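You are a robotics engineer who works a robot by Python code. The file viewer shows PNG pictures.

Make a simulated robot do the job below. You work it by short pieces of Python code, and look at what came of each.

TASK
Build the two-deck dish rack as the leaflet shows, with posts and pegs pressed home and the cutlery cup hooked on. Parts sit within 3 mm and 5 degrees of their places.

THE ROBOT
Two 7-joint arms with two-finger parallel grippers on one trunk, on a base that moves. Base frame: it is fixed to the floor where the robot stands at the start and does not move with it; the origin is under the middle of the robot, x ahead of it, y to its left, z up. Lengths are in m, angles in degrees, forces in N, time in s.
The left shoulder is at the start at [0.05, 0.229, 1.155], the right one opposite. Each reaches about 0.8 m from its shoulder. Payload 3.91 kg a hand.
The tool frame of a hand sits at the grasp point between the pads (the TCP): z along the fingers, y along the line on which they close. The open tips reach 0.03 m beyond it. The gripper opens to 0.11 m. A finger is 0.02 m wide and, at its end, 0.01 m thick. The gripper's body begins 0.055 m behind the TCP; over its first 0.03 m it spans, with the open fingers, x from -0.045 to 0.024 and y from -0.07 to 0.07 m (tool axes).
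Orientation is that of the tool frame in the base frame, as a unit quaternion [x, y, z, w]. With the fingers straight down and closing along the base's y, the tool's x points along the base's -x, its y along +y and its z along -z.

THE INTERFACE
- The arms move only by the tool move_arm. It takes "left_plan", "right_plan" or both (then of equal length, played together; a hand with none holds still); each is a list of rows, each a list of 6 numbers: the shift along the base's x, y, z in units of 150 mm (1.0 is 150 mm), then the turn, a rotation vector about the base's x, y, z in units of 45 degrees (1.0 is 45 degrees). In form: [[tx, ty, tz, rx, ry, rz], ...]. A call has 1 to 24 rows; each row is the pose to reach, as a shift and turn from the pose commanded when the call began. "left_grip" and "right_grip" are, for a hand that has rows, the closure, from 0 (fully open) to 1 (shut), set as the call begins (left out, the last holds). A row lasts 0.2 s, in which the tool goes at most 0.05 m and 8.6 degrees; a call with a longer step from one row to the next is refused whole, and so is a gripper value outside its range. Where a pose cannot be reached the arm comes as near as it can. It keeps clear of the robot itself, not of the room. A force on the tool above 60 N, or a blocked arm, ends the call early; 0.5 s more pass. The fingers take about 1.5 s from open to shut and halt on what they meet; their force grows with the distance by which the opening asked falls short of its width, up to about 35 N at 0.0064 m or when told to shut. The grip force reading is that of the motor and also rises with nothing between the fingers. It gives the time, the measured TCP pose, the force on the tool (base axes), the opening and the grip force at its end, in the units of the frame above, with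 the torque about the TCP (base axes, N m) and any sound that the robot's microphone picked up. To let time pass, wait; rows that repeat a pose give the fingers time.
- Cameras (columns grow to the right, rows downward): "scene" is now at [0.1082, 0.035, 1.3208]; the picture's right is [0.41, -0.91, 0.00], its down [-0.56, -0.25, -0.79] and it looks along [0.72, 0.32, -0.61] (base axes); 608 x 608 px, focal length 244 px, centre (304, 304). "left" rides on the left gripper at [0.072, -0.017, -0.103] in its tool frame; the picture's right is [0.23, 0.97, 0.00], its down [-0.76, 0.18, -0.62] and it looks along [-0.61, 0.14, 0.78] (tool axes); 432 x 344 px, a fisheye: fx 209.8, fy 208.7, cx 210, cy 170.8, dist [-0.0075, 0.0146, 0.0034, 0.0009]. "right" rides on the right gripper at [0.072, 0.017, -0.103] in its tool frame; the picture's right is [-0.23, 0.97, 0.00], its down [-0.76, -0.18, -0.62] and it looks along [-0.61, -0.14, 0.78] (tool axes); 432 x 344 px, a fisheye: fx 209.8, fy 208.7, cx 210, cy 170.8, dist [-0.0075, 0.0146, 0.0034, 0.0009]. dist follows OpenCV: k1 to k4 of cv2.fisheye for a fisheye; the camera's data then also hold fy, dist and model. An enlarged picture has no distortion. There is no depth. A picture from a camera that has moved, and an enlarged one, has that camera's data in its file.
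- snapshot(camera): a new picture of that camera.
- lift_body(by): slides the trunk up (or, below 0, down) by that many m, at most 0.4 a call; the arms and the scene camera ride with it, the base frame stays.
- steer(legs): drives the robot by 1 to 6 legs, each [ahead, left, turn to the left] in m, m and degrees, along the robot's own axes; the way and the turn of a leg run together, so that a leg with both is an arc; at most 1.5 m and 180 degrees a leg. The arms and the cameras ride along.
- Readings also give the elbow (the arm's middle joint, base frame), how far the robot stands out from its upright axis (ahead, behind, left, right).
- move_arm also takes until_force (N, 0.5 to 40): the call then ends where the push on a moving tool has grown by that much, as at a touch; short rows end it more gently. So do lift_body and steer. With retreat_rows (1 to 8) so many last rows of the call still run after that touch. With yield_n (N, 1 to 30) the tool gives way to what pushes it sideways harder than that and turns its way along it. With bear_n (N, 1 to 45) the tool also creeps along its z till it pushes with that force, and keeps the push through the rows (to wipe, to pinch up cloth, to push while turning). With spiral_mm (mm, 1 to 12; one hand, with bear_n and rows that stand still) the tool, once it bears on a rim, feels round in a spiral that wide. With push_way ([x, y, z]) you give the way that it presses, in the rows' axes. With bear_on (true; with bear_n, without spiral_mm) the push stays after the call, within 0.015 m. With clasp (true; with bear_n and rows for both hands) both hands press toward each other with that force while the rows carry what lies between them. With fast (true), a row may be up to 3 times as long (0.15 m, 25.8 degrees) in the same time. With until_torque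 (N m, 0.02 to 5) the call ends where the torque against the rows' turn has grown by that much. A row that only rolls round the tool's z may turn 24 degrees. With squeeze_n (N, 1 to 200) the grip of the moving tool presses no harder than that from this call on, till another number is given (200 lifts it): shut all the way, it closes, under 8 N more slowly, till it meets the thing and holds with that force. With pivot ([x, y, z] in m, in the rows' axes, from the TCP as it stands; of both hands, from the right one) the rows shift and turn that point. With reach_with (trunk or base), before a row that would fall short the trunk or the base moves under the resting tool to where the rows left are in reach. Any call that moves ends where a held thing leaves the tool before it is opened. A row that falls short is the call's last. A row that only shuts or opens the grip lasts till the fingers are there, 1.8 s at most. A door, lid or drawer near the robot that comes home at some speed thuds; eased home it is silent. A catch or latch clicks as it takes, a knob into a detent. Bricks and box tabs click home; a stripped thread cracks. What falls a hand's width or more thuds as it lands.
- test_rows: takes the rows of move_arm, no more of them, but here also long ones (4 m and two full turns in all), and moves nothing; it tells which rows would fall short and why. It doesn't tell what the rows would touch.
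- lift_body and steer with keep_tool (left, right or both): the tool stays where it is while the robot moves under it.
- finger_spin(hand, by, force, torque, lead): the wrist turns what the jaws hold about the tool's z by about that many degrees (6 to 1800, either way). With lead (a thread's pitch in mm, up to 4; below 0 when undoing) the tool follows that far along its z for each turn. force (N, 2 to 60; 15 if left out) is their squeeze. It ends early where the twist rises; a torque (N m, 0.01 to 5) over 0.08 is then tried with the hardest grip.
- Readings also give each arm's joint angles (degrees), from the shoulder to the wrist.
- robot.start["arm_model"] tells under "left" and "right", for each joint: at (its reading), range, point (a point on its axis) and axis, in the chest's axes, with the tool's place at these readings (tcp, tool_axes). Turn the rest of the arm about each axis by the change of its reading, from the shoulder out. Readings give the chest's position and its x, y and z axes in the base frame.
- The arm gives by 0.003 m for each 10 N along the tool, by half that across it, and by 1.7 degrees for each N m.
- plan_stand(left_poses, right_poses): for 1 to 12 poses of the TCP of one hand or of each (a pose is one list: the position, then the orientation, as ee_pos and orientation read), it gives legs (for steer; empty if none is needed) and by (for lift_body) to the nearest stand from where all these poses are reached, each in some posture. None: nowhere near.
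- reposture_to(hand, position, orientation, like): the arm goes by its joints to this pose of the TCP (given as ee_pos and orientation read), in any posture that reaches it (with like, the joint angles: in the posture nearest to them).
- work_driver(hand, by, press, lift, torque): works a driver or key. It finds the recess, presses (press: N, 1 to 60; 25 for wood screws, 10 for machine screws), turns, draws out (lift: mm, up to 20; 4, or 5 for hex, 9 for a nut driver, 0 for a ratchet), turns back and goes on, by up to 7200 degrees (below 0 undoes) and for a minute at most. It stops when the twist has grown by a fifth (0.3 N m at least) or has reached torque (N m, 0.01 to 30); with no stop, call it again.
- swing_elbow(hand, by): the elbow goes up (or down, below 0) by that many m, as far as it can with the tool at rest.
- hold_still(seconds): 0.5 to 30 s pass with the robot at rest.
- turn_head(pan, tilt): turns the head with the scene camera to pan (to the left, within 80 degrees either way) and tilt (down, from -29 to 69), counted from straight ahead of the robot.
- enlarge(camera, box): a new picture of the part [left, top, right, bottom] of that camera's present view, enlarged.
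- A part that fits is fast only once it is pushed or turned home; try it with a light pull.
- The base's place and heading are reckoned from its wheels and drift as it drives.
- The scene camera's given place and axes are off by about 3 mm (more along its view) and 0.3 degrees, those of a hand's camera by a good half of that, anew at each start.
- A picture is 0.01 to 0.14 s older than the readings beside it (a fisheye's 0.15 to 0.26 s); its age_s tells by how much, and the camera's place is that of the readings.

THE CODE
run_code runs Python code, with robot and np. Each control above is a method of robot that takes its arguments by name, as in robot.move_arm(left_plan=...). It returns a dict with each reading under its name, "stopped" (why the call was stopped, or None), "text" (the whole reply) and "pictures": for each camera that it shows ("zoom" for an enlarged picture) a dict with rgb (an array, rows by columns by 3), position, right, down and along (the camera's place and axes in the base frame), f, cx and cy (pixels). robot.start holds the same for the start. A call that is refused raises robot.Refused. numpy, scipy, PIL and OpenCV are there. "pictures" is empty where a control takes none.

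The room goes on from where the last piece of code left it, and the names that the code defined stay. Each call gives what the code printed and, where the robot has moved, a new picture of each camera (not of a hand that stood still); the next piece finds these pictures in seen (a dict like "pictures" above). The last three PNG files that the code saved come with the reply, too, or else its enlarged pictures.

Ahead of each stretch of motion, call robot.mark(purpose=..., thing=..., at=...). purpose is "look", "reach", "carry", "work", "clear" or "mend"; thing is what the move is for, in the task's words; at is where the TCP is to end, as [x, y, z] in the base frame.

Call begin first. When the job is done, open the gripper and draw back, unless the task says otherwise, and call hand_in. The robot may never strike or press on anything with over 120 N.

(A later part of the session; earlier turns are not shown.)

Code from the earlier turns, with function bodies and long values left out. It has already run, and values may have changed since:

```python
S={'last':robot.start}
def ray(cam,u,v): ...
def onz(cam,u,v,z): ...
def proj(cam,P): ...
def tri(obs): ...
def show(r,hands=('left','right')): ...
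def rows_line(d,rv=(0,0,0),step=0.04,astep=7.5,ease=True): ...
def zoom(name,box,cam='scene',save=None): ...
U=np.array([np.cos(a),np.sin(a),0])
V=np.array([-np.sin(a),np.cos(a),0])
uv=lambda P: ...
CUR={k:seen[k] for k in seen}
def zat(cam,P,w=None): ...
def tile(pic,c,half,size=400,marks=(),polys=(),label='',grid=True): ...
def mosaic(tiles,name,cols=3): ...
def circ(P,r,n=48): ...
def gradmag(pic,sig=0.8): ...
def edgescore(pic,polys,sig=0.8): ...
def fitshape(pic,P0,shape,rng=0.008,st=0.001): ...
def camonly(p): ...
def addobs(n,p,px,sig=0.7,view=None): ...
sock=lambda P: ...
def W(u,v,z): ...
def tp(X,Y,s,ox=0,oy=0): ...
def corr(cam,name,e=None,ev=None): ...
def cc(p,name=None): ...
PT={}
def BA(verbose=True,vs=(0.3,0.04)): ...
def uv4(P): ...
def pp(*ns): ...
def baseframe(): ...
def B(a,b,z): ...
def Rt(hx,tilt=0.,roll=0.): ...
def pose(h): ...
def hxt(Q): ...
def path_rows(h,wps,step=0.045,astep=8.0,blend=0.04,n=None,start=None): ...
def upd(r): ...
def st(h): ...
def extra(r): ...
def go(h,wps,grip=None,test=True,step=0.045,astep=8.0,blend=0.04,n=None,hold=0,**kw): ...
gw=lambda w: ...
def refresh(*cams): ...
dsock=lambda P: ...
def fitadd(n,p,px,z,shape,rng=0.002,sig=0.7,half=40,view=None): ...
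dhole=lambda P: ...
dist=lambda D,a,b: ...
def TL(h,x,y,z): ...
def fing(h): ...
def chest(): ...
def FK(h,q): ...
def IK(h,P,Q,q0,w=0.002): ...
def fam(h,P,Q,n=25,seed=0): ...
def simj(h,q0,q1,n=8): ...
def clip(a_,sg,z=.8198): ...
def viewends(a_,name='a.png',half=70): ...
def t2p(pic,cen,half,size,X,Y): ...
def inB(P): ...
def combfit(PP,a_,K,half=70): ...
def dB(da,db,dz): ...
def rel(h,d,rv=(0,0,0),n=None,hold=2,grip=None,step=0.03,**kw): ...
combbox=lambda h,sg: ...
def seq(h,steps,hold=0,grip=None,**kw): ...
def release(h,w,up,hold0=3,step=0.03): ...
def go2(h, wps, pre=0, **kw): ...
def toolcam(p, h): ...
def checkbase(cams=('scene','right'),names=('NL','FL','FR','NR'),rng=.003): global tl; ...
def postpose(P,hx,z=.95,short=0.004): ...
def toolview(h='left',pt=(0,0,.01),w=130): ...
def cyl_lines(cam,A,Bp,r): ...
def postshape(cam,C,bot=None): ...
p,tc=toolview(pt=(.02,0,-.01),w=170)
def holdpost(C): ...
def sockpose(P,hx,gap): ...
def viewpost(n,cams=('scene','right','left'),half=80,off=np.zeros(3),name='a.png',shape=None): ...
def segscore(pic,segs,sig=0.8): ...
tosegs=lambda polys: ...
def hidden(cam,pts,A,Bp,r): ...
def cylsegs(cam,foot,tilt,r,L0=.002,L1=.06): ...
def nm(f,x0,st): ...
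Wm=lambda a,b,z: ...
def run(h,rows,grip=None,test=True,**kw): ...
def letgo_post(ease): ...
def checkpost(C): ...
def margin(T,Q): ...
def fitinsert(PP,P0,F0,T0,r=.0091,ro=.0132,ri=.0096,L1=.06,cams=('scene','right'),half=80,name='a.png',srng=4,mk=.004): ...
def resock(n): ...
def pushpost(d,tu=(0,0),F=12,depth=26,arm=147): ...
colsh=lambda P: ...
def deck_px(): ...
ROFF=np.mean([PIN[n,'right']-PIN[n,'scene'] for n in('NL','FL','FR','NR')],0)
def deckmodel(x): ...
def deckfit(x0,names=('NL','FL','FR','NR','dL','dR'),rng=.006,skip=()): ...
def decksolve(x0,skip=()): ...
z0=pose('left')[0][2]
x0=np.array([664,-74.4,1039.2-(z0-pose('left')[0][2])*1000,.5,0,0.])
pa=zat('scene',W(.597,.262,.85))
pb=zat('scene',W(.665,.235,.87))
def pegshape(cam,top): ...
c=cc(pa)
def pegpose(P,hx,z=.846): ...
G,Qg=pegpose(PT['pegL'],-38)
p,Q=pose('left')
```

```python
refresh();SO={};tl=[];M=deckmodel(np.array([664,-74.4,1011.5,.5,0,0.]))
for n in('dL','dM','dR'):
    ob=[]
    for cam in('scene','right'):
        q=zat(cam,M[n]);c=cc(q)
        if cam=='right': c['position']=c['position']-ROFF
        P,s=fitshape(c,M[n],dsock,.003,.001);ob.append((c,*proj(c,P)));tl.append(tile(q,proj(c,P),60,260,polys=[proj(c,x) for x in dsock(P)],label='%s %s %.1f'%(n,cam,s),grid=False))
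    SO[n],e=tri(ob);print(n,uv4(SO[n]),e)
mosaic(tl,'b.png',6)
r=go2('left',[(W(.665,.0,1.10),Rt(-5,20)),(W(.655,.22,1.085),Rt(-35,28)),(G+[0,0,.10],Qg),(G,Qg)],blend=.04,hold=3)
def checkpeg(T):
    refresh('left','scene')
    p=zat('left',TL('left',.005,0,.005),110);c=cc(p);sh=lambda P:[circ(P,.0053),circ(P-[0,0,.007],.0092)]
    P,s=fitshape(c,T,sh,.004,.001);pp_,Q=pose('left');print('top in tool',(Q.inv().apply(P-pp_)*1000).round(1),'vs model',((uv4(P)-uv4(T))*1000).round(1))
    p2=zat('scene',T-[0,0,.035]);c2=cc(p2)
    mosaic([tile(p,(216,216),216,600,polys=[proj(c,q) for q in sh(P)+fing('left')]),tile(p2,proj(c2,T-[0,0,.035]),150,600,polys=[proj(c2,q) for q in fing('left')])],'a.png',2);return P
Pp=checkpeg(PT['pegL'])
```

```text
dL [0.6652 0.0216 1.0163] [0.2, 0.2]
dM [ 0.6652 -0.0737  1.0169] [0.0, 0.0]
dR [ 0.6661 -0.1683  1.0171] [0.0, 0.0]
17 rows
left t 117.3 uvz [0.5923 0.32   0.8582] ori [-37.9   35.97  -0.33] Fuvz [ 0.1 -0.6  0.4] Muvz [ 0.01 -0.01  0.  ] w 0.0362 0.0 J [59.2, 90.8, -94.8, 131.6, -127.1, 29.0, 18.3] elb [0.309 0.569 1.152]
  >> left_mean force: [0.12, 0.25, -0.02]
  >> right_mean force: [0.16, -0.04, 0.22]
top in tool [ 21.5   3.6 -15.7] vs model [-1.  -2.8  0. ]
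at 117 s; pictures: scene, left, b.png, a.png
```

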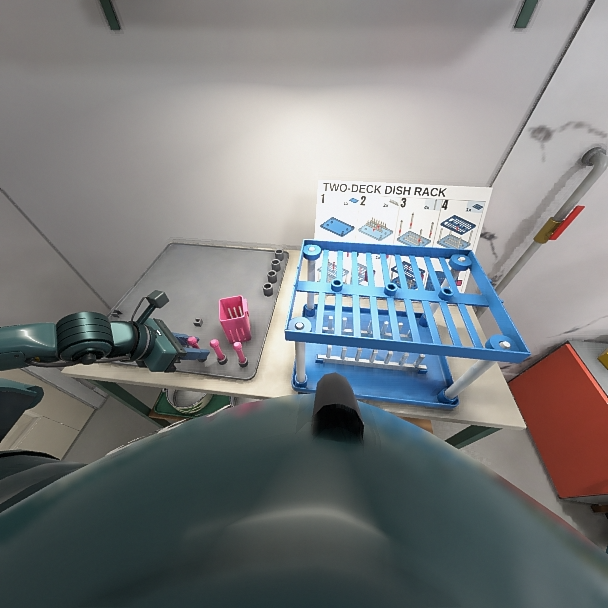

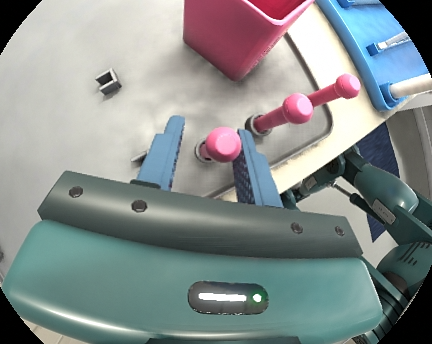

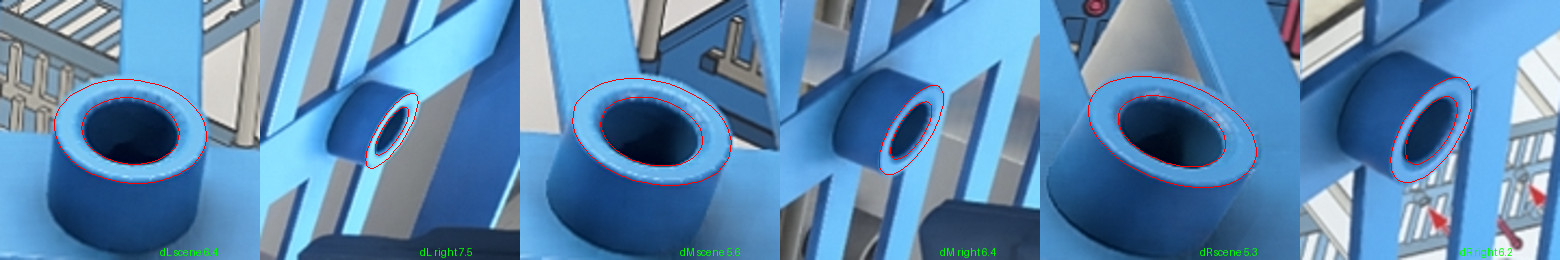

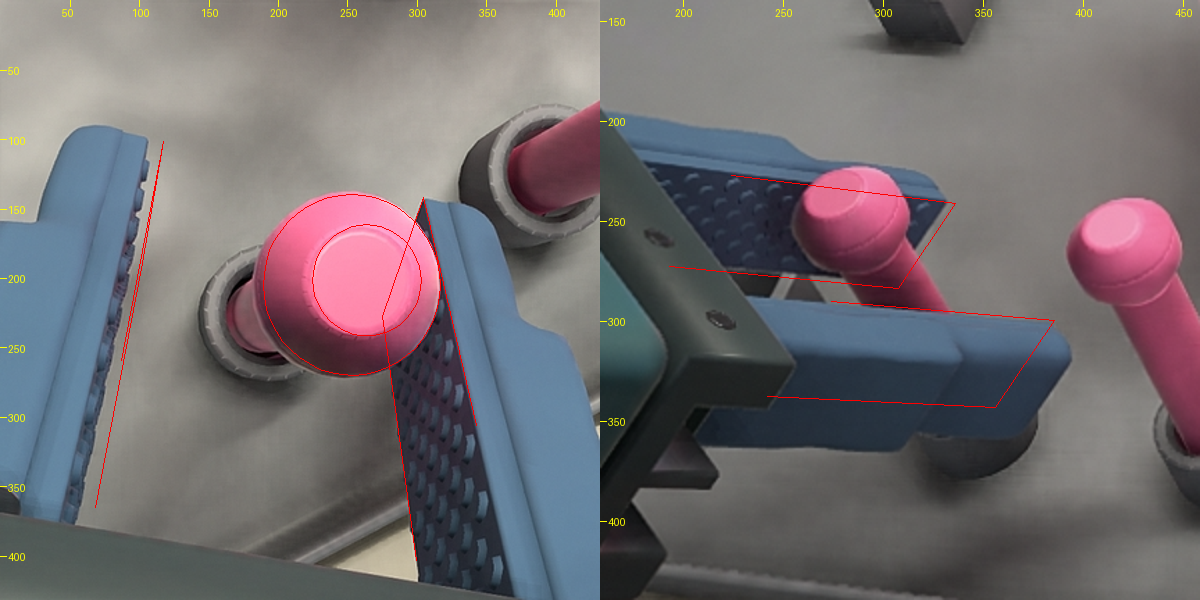

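```python
t_=toolcam(CUR['left'],'left');print(t_['position'],t_['along'],t_['right'])
print(tc['position'],tc['along'],tc['right'])
print(CUR['left']['position'],S['last']['left_ee_pos'],S['last']['left_orientation'],robot.snapshot(camera='left')['pictures']['left']['position'])
# fixed mount, from the nominal one and the fitted error
def fixedcam(p):
    n=dict(p);n.update(position=np.array([.072,-.017,-.103]),right=np.array([.2266,.974,0.]),down=np.array([-.7607,.177,-.6245]),along=np.array([-.6083,.1415,.781]))
    return corr(n,'left')
p=zat('left',TL('left',.005,0,.005),110);fc=fixedcam(p);print(fc['position'],fc['along'])
w=S['last']['left_gripper_width']/2
fl=[np.array([[x,s*w,z] for x,z in[(-.01,-.02),(-.01,.03),(.01,.03),(.01,-.02)]]) for s in(-1,1)]
px=proj(cc(p),Pp);o_,d_=ray(fc,*px);pp_,Q=pose('left');up=Q.inv().apply([0,0,1.]);h=.8835-pp_[2]
Tt=o_+d_*(h-o_@up)/(d_@up);print('top in tool',Tt*1000)
mosaic([tile(p,(216,216),216,700,polys=[proj(fc,q) for q in fl])],'a.png',1)
```

```text
[ 0.07156767 -0.01698022 -0.10382616] [-0.60765142  0.14178154  0.78144593] [ 0.22547853  0.97424709 -0.00143055]
[ 0.07131191 -0.01621445 -0.10272297] [-0.60297638  0.14102481  0.78519519] [2.27803788e-01 9.73707056e-01 5.53313748e-05]
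[0.4599 0.5128 0.9857] [0.4558, 0.4954, 0.8582] [0.938, -0.157, 0.305, 0.048] [0.4599 0.5128 0.9857]
[ 0.07016283 -0.01545961 -0.10268533] [-0.60696048  0.14062505  0.78219152]
top in tool [ 21.01464334   4.57664647 -16.04222734]
at 117 s; pictures: a.png
```

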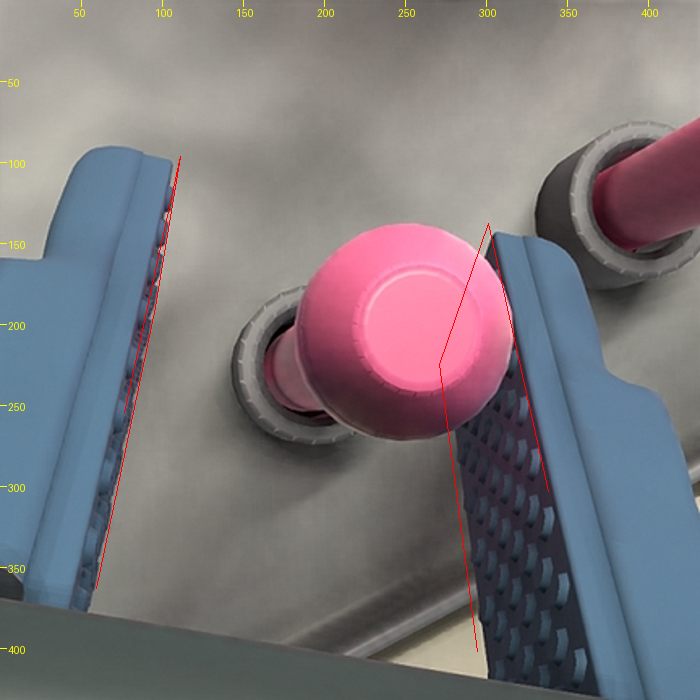

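```python
def pegtool():
    # top of the peg in the tool frame, from the hand camera with its fixed mount
    refresh('left');p=zat('left',TL('left',.005,0,.005),110);fc=fixedcam(p);pp_,Q=pose('left')
    fw=dict(fc);fw['position']=pp_+Q.apply(fc['position'])
    for k in('right','down','along'): fw[k]=Q.apply(fc[k])
    sh=lambda P:[circ(P,.0050),circ(P-[0,0,.007],.0093)]
    T0=TL('left',0,0,.015);T0[2]=S.get('pegz',.8835)
    P,s=fitshape(fw,T0,sh,.006,.001);Tt=Q.inv().apply(P-pp_);print('top in tool',(Tt*1000).round(1),round(s,1))
    mosaic([tile(p,(216,216),216,500,polys=[proj(fw,q) for q in sh(P)])],'b.png',1);return Tt
def grabpeg(Tt,dz=0):
    p,Q=pose('left')
    if abs(Tt[1])>.001 or dz: seq('left',[(Q.apply([0,Tt[1],0])+[0,0,dz],(0,0,0))])
    seq('left',[((0,0,0),(0,0,0))],grip=1.0)
    Tt=pegtool();p,Q=pose('left');Tt[1]=0;S['hp']=(Tt,Tt+Q.inv().apply([0,0,-.078]));S['hQ']=Q
def carrypeg(n,hx=-85):
    p,Q=pose('left');H,Qh=sockpose(SO[n],hx,.007)
    robot.mark(purpose='carry',thing='peg',at=list(H-[0,0,.022]))
    wp=[(p+[0,0,.05],None),(p+W(.015,0,.13),None),(W(.65,.20,1.105),Rt(-62,36))]
    if n!='dL': wp.append((H+W(0,.05,.04),Qh))
    wp+=[(H+[0,0,.028],Qh),(H,Qh)]
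    return go2('left',wp,blend=.035,hold=3)
def viewpeg(n):
    refresh();PP={cam:zat(cam,SO[n]+[0,0,.012]) for cam in('scene','right')}
    F0=TL('left',*S['hp'][1]);print('foot by readings',((uv4(F0)-uv4(SO[n]))*1000).round(1))
    return PP,fitinsert(PP,SO[n],F0,TL('left',*S['hp'][0]),r=.006,ro=.0105,ri=.0066,L1=.02,srng=1.5,mk=.002,half=70)
grabpeg(Tt,-.001)
r=carrypeg('dR')
PP,(d,tu,sh)=viewpeg('dR')
```

```text
left t 117.8 uvz [0.5907 0.3171 0.8577] ori [-37.9   35.97  -0.33] Fuvz [0.2 0.7 0.1] Muvz [ 0.    0.   -0.01] w 0.0362 0.1 J [59.0, 90.8, -94.9, 132.3, -128.8, 29.3, 20.0] elb [0.312 0.571 1.154]
left t 118.6 uvz [0.5908 0.3154 0.8566] ori [-37.9   35.86  -0.31] Fuvz [ 0.2 -0.5  0.3] Muvz [ 0.    0.   -0.02] w 0.0107 35.2 J [59.0, 90.7, -95.0, 132.3, -128.9, 29.3, 20.1] elb [0.312 0.571 1.154]
  >> left_mean force: [0.16, 0.14, -0.34]
  >> right_mean force: [0.12, 0.21, -0.11]
top in tool [ 21.7   0.2 -17.5] 4.4
20 rows
left t 122.7 uvz [ 0.6643 -0.16    1.0772] ori [-85.04  36.14   0.  ] Fuvz [-0.2  0.2  0.3] Muvz [0.03 0.01 0.01] w 0.0107 34.6 J [92.6, 1.2, -80.9, 83.9, -87.7, 63.3, -1.0] elb [0.605 0.239 1.182]
  >> left_mean force: [-0.01, -0.08, -0.33]
  >> right_mean force: [0.19, -0.32, -0.17]
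foot by readings [-1.6  0.7  9. ]
scene socket seen off by [-0.1 -0.2  0. ] score 4.4
right socket seen off by [-0.6 -1.2  0. ] score 5.1
foot-socket uvz mm [-1.8  1.4  7.7] tilt uv deg [-0.3   0.65] by readings [0.29 0.3 ] score 5.9
at 123 s; pictures: scene, left, b.png, a.png
```

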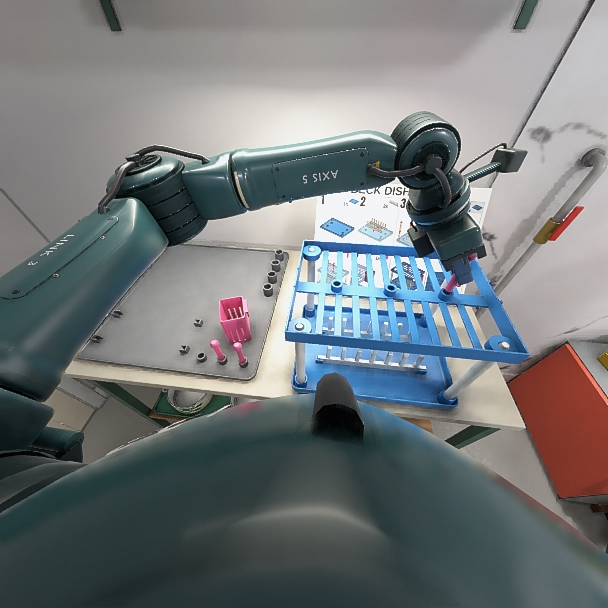

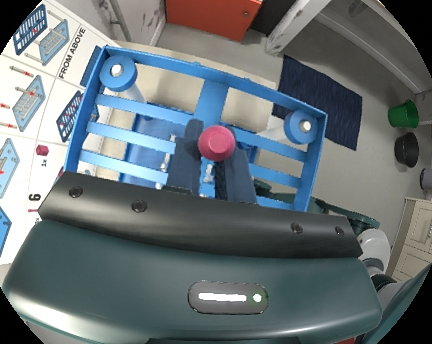

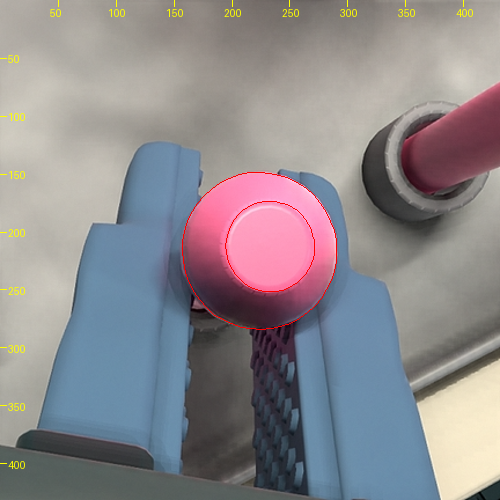

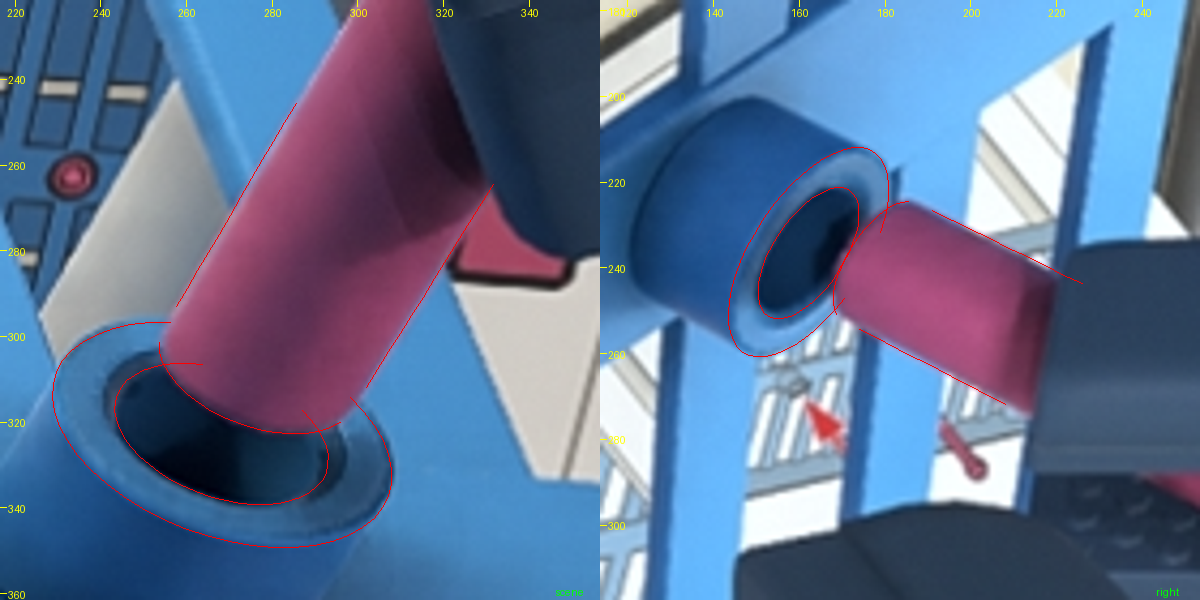

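```python
def pushpeg(d,F=12,depth=15):
    z0=pose('left')[0][2];S['zrim']=z0-d[2]/1000;tot=d[2]+depth
    zs=[1,3,5.5,8,11,14,17]+list(tot+np.array([-2,1,4,7,10]))
    robot.mark(purpose='work',thing='peg',at=list(pose('left')[0]-[0,0,tot/1000]))
    r=seq('left',[(Wm(-d[0],-d[1],-z),(0,0,0)) for z in zs],until_force=F)
    print('depth',round((S['zrim']-pose('left')[0][2])*1000,1));return r
r=pushpeg([-1.7,1.3,7.7])
refresh();mosaic([tile(q,proj(cc(q),SO['dR']+[0,0,.012]),90,500) for q in[zat(cam,SO['dR']+[0,0,.012]) for cam in('scene','right')]],'a.png',2)
```

```text
left t 125.6 uvz [ 0.6648 -0.1627  1.0573] ori [-8.525e+01  3.657e+01 -6.000e-02] Fuvz [-1.6  0.3  3.4] Muvz [-0.03  0.04 -0.01] w 0.0107 35.3 J [90.5, 1.4, -82.3, 84.0, -89.3, 61.3, -1.6] elb [0.603 0.247 1.171]
  >> heard: snap
  >> stopped in row 12 (left hand): the force on the tool changed by as much as was asked; the commanded pose now lies on the row's line, as far along as the tool got
depth 12.2
at 126 s; pictures: scene, left, a.png
```

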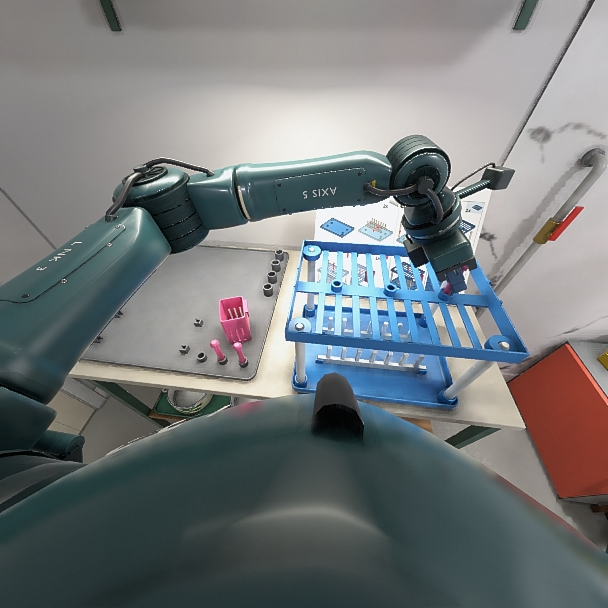

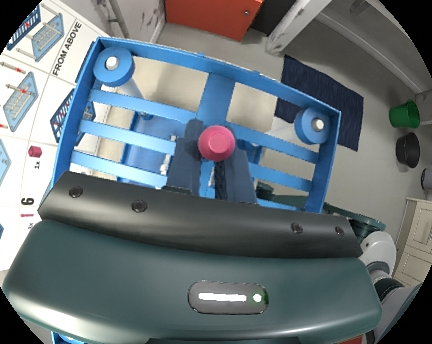

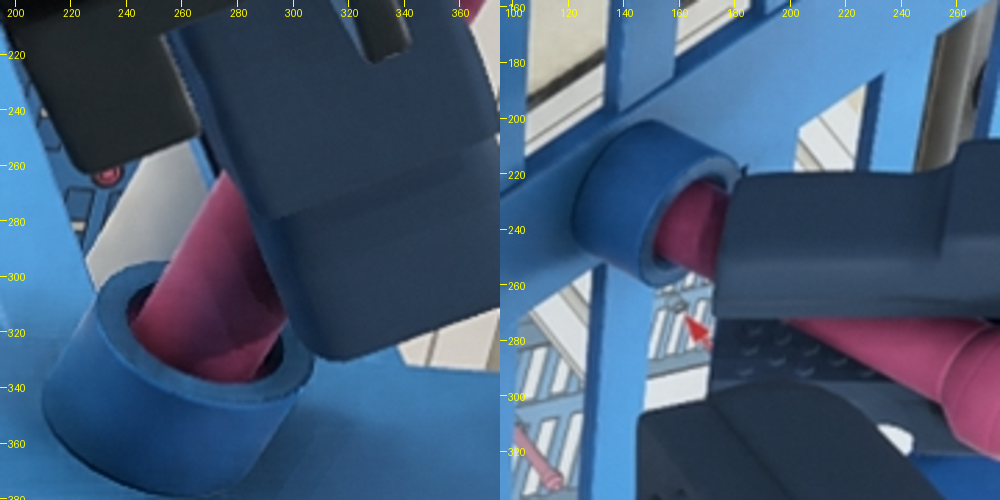

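```python
def letgo_peg():
    p,Q=pose('left');back=-Q.apply([0,0,1.])
    robot.mark(purpose='clear',thing='peg',at=list(p+back*.05))
    return seq('left',[((0,0,.001),(0,0,0))]*3+[(back*d,(0,0,0)) for d in(.012,.03,.05)],grip=gw(.036))
def reachpeg(P):
    G,Qg=pegpose(P,-38,.8452)
    robot.mark(purpose='reach',thing='peg',at=list(G))
    p,Q=pose('left');wp=[]
    if p@V<0: wp.append((W(.665,.06,1.10),Rt(-75,36)))
    wp+=[(W(.655,.225,1.085),Rt(-55,33)),(G+W(.008,0,.10),Qg),(G+[0,0,.05],Qg),(G,Qg)]
    return go2('left',wp,blend=.035,hold=3)
r=letgo_peg()
r=reachpeg(W(.5963,.2618,0))
Tt=pegtool()
```

```text
left t 127.6 uvz [ 0.6651 -0.1303  1.0954] ori [-84.98  36.02  -0.18] Fuvz [0.8 0.6 0.6] Muvz [0.01 0.02 0.03] w 0.0354 0.0 J [93.9, 6.1, -78.9, 88.3, -85.6, 65.6, -1.3] elb [0.603 0.271 1.189]
18 rows
left t 131.3 uvz [0.5901 0.2658 0.8583] ori [-38.08  36.01   0.59] Fuvz [-0.1  0.3  1.1] Muvz [-0.01 -0.02  0.02] w 0.0354 0.1 J [56.0, 82.6, -92.2, 135.6, -141.1, 36.8, 35.3] elb [0.347 0.564 1.129]
  >> left_mean force: [0.06, -0.01, -0.33]
  >> right_mean force: [-0.24, -0.17, -0.38]
top in tool [ 20.7  -0.  -16.1] 4.1
at 131 s; pictures: scene, left, b.png
```

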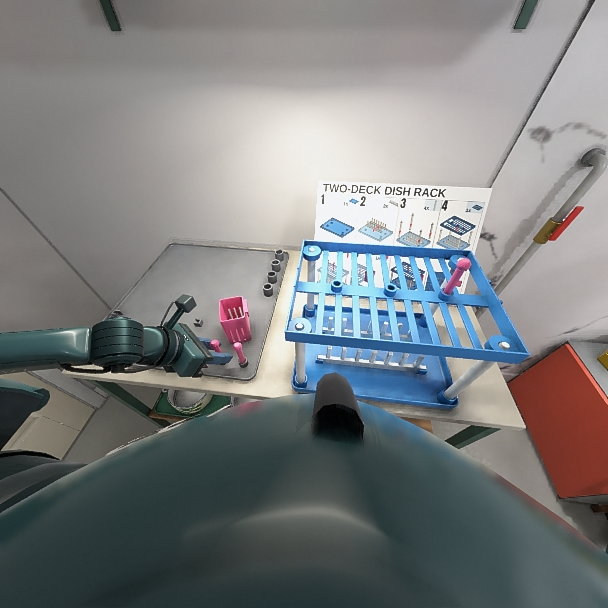

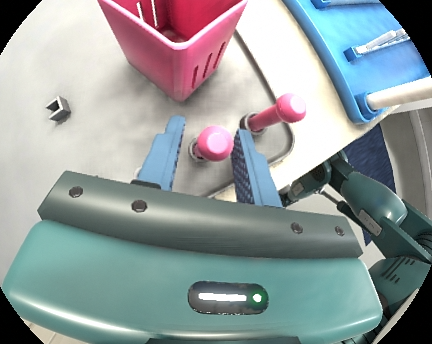

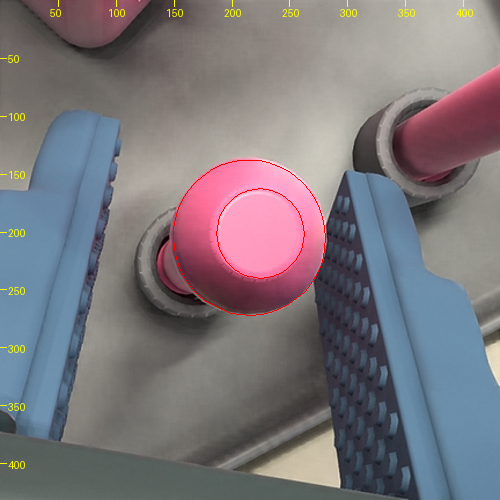

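```python
refresh('left','scene');CUPL=zat('left',W(.65,.24,.89),170);CUPS=zat('scene',W(.665,.235,.87))
grabpeg(Tt)
r=carrypeg('dM')
PP,(d,tu,sh)=viewpeg('dM')
mosaic([tile(CUPL,(216,216),216,800),tile(CUPS,(304,304),220,800)],'c.png',2)
```

```text
left t 132.1 uvz [0.5902 0.2657 0.8584] ori [-38.04  36.     0.48] Fuvz [-0.4  0.  -0.1] Muvz [ 0.    0.01 -0.01] w 0.0106 34.4 J [56.0, 82.5, -92.2, 135.6, -141.1, 36.8, 35.3] elb [0.347 0.564 1.129]
  >> left_mean force: [-0.18, 0.14, 0.3]
  >> right_mean force: [-0.01, -0.1, -0.19]
top in tool [ 20.7   0.8 -16. ] 4.2
17 rows
left t 135.6 uvz [ 0.6635 -0.0652  1.0772] ori [-8.497e+01  3.596e+01 -1.000e-02] Fuvz [ 0.1 -0.   0.4] Muvz [-0.03  0.    0.01] w 0.0106 34.5 J [91.8, 18.5, -79.6, 99.5, -84.8, 64.4, -2.7] elb [0.591 0.337 1.174]
  >> left_mean force: [0.13, -0.06, -0.37]
  >> right_mean force: [-0.09, -0.32, -0.07]
foot by readings [-0.4  1.3  7.4]
scene socket seen off by [0.1 0.  0. ] score 4.9
right socket seen off by [-0.1 -0.5  0. ] score 5.6
foot-socket uvz mm [-1.2  2.8  6.7] tilt uv deg [-0.05 -0.45] by readings [-0.48 -0.08] score 6.0
at 136 s; pictures: scene, left, b.png, a.png, c.png
```

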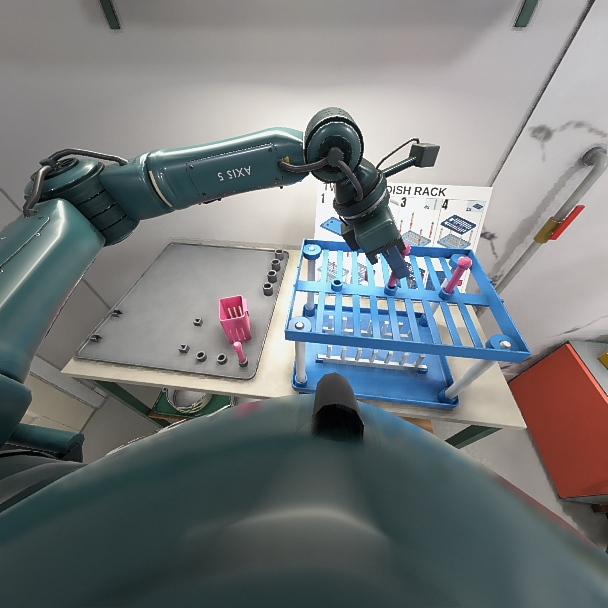

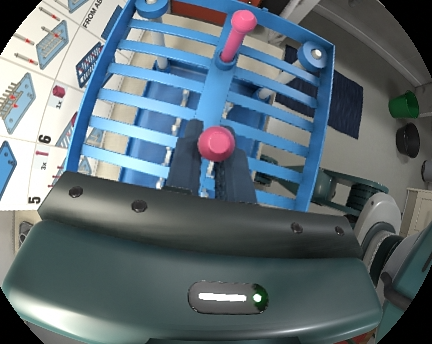

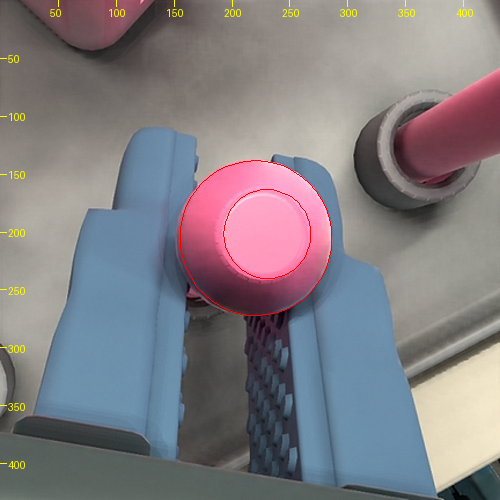

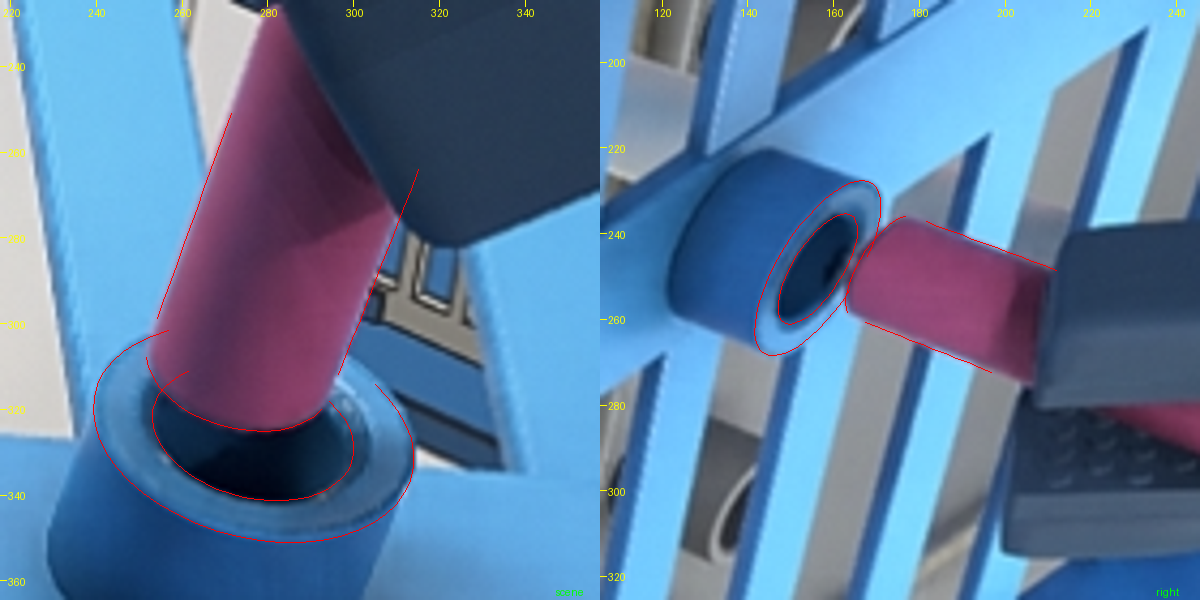

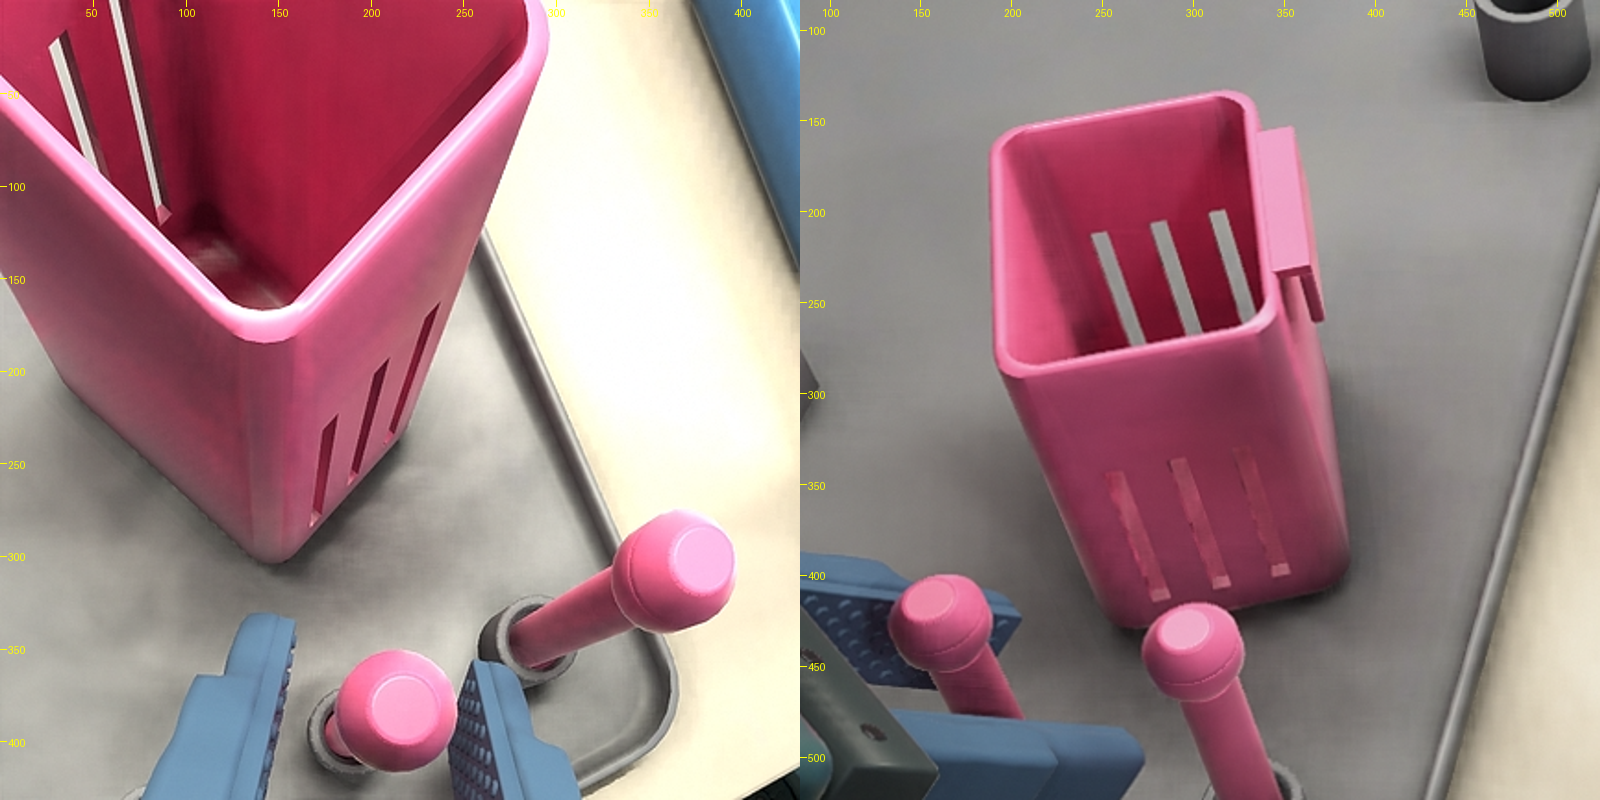

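```python
def viewpeg(n):
    refresh();PP={cam:zat(cam,SO[n]+[0,0,.012]) for cam in('scene','right')}
    F0=TL('left',*S['hp'][1]);print('foot by readings',((uv4(F0)-uv4(SO[n]))*1000).round(1))
    return PP,fitinsert(PP,SO[n],F0,TL('left',*S['hp'][0]),r=.0057,ro=.0106,ri=.0066,L1=.016,srng=1.5,mk=.002,half=70,name='c.png')
PP,(d2,tu,sh)=viewpeg('dM')
assert np.abs(d2-d).max()<1.2
r=pushpeg((d+d2)/2,depth=14)
```

```text
foot by readings [-0.4  1.3  7.4]
scene socket seen off by [0.2 0.  0. ] score 4.8
right socket seen off by [ 0.  -0.5  0. ] score 5.5
foot-socket uvz mm [-1.3  2.9  6.4] tilt uv deg [-0.07  0.18] by readings [-0.48 -0.08] score 5.9
left t 138.4 uvz [ 0.6631 -0.0667  1.0569] ori [-8.497e+01  3.596e+01 -1.000e-02] Fuvz [0.3 0.3 0.4] Muvz [-0.04 -0.02  0.  ] w 0.0106 35.4 J [90.0, 18.1, -81.0, 99.5, -86.9, 62.8, -2.7] elb [0.594 0.334 1.167]
  >> heard: snap
  >> stopped in row 12 (left hand): the force on the tool changed by as much as was asked; the commanded pose now lies on the row's line, as far along as the tool got
depth 13.7
at 138 s; pictures: scene, left, c.png
```

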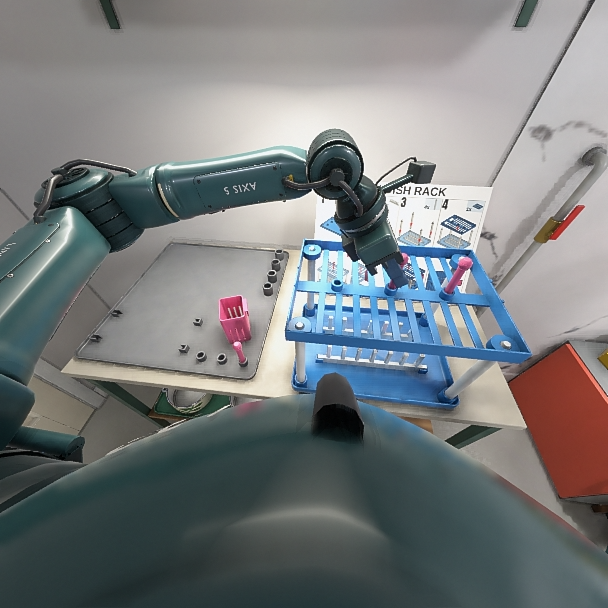

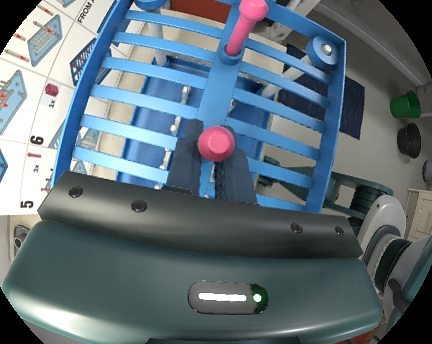

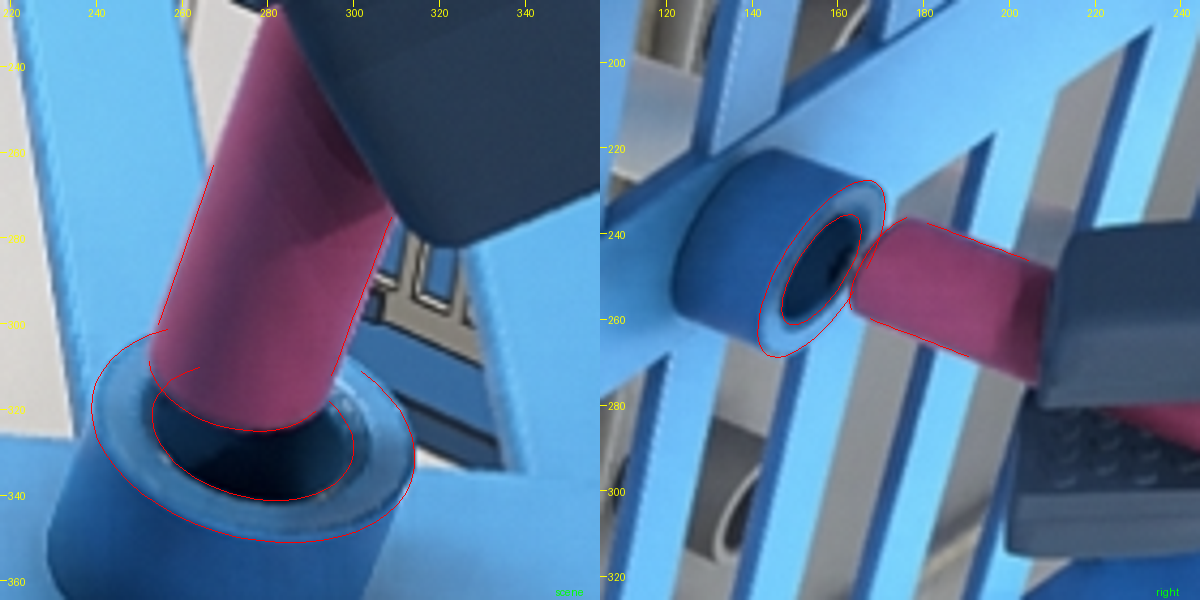

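```python
cl,cs_=cc(CUPL),cc(CUPS)
A=lambda X,Y:t2p(CUPL,(216,216),216,800,X,Y);Bq=lambda X,Y:t2p(CUPS,(304,304),220,800,X,Y)
for a_,b_ in[((266,320),(1008,366)),((535,45),(1268,318))]:
    P,e=tri([(cl,*A(*a_)),(cs_,*Bq(*b_))]);print(uv4(P),e)
def rrect(c,yaw,a,b,r,n=5):
    # a: half size along the hook's direction, b: across; yaw: heading of the hook (deg from U)
    pts=[]
    for k,(sx,sy) in enumerate([(1,1),(-1,1),(-1,-1),(1,-1)]):
        for t in np.linspace(0,np.pi/2,n): pts.append([sx*(a-r)+r*np.cos(t+k*np.pi/2),sy*(b-r)+r*np.sin(t+k*np.pi/2)])
    pts.append(pts[0]);pts=np.array(pts);out=[pts[0]]
    for p0,p1 in zip(pts[:-1],pts[1:]):
        m=max(1,int(np.linalg.norm(p1-p0)/.003));out+=list(np.linspace(p0,p1,m+1)[1:])
    out=np.array(out);y=np.radians(yaw+19)
    return c+np.c_[out[:,0]*np.cos(y)-out[:,1]*np.sin(y),out[:,0]*np.sin(y)+out[:,1]*np.cos(y),0*out[:,0]]
for nm_,xy in dict(NL=(1008,366),NR=(1268,318),FL=(1002,142),FR=(1246,103),hookN0=(1277,271),hookN1=(1311,264),hookF0=(1258,133),hookF1=(1294,126)).items(): print(nm_,uv4(onz(cs_,*Bq(*xy),.895)))
```

```text
[0.6424 0.2608 0.8999] [1.2, 1.2]
[0.6612 0.2147 0.8971] [0.1, 0.1]
NL [0.6445 0.2633 0.895 ]
NR [0.6628 0.2155 0.895 ]
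FL [0.7027 0.2858 0.895 ]
FR [0.7203 0.2375 0.895 ]
hookN0 [0.675  0.2173 0.895 ]
hookN1 [0.6777 0.2109 0.895 ]
hookF0 [0.712  0.2323 0.895 ]
hookF1 [0.7149 0.2252 0.895 ]
at 138 s; pictures: none, as the robot has not moved
```

```python
r=letgo_peg()
r=reachpeg(W(.5957,.2120,0))
Tt=pegtool()
```

```text
left t 140.6 uvz [ 0.6617 -0.0403  1.0973] ori [-8.497e+01  3.596e+01 -1.000e-02] Fuvz [-0.6  0.4  0.7] Muvz [-0.03  0.   -0.04] w 0.0355 0.1 J [93.1, 22.4, -77.2, 102.1, -82.1, 67.0, -3.4] elb [0.59  0.359 1.183]
15 rows
TEST: left hand would fall short: row 9 (row 9: joint 4 at its end (1 is at the shoulder); short by 0.009 m and 1.0 degrees; another posture of the arm reaches the last pose; with reach_with the robot looks for a place from which the rows are in reach)
Traceback (most recent call last):
  File "code75", line 3, in <module>
    r=reachpeg(W(.5957,.2120,0))
  File "code71", line 12, in reachpeg
    return go2('left',wp,blend=.035,hold=3)
  File "code33", line 12, in go2
    if 'every row is in reach' not in t: print('TEST:',t);raise RuntimeError('reach')
                                                          ^^^^^^^^^^^^^^^^^^^^^^^^^^^
RuntimeError: reach
at 141 s; pictures: scene, left
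```

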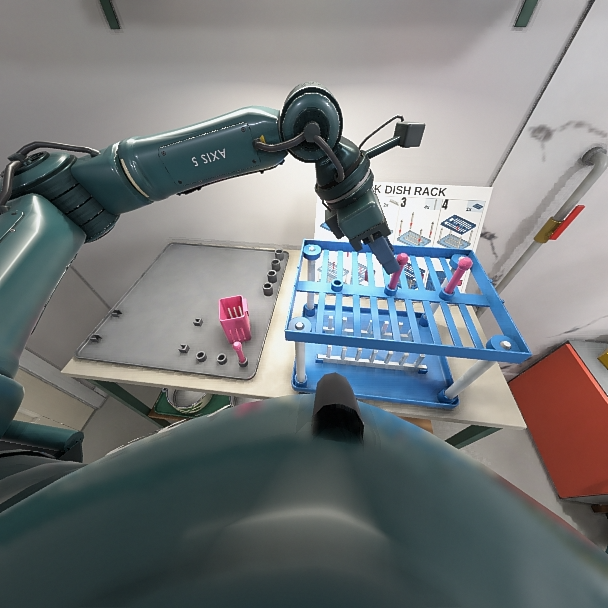

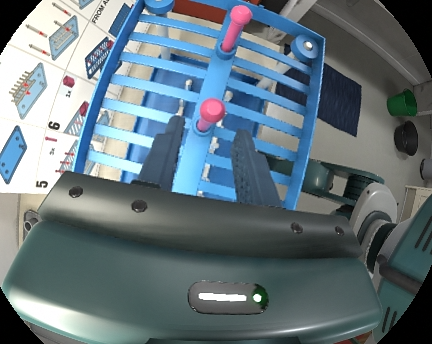

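```python
G,Qg=pegpose(W(.5957,.2120,0),-48,.8452)
robot.mark(purpose='reach',thing='third peg',at=list(G))
r=go2('left',[(W(.665,.06,1.10),Rt(-78,36)),(W(.655,.215,1.085),Rt(-62,34)),(G+W(.014,0,.10),Rt(-52,36)),(G+[0,0,.05],Qg),(G,Qg)],blend=.035,hold=3)
Tt=pegtool()
```

```text
15 rows
left t 143.6 uvz [0.5873 0.2201 0.8583] ori [-4.797e+01  3.596e+01 -3.000e-02] Fuvz [ 0.5 -0.8  0.2] Muvz [0.03 0.03 0.03] w 0.0355 0.1 J [58.9, 75.1, -93.5, 135.7, -137.6, 39.8, 28.4] elb [0.383 0.555 1.109]
  >> left_mean force: [0.21, -0.31, -0.49]
  >> right_mean force: [-0.22, -0.04, 0.09]
top in tool [ 22.7  -1.3 -14.7] 3.7
at 144 s; pictures: scene, left, b.png
```

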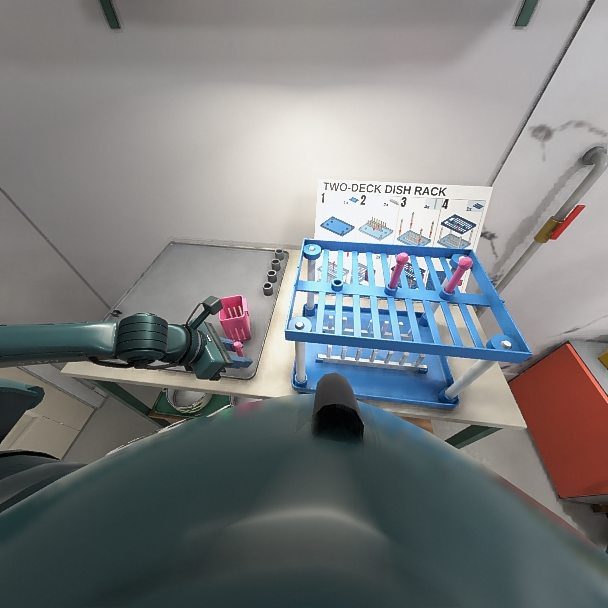

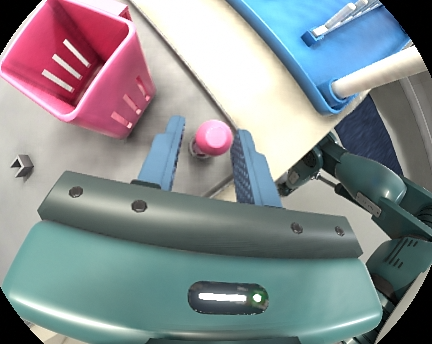

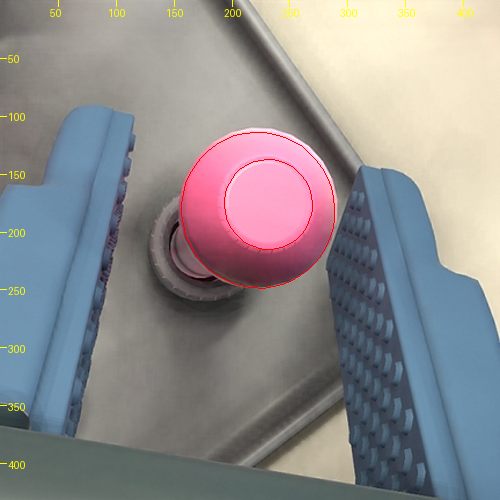

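```python
refresh('left');CUPL2=zat('left',W(.68,.24,.88),190)
p,Q=pose('left')
r=seq('left',[(Q.apply([0,-.0016,0]),(0,0,0))]*4,grip=1.0)
Tt=pegtool();p,Q=pose('left');Tt[1]=0;S['hp']=(Tt,Tt+Q.inv().apply([0,0,-.078]));S['hQ']=Q
H,Qh=sockpose(SO['dL'],-85,.007)
robot.mark(purpose='carry',thing='third peg',at=list(H-[0,0,.021]))
r=go2('left',[(p+[0,0,.05],None),(p+W(.022,0,.13),Rt(-54,36)),(W(.65,.17,1.105),Rt(-70,36)),(H+[0,0,.028],Qh),(H,Qh)],blend=.035,hold=3)
PP,(d,tu,sh)=viewpeg('dL')
```

```text
left t 144.5 uvz [0.5886 0.2195 0.8585] ori [-4.797e+01  3.596e+01 -3.000e-02] Fuvz [ 0.3 -1.   0.9] Muvz [-0.02  0.01 -0.01] w 0.0107 34.6 J [59.0, 75.0, -93.4, 135.4, -137.2, 39.8, 28.0] elb [0.382 0.558 1.106]
  >> left_mean force: [-0.08, -0.31, 0.39]
  >> right_mean force: [-0.18, -0.04, -0.23]
top in tool [ 22.    0.8 -14.9] 3.7
14 rows
left t 147.4 uvz [0.6654 0.0315 1.0764] ori [-84.72  36.12  -0.16] Fuvz [1.  0.3 0. ] Muvz [0.02 0.03 0.01] w 0.0107 35.3 J [90.5, 35.5, -77.4, 108.8, -79.0, 66.5, -10.7] elb [0.559 0.421 1.165]
  >> left_mean force: [-0.2, -0.45, 0.12]
  >> right_mean force: [0.05, 0.04, 0.52]
foot by readings [1.2 0.7 7.1]
scene socket seen off by [-0.9 -0.7  0. ] score 5.2
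right socket seen off by [1.4 2.8 0. ] score 6.2
foot-socket uvz mm [3.3 3.3 5.4] tilt uv deg [-0.29  0.39] by readings [-0.15  0.14] score 5.6
at 147 s; pictures: scene, left, b.png, c.png
```

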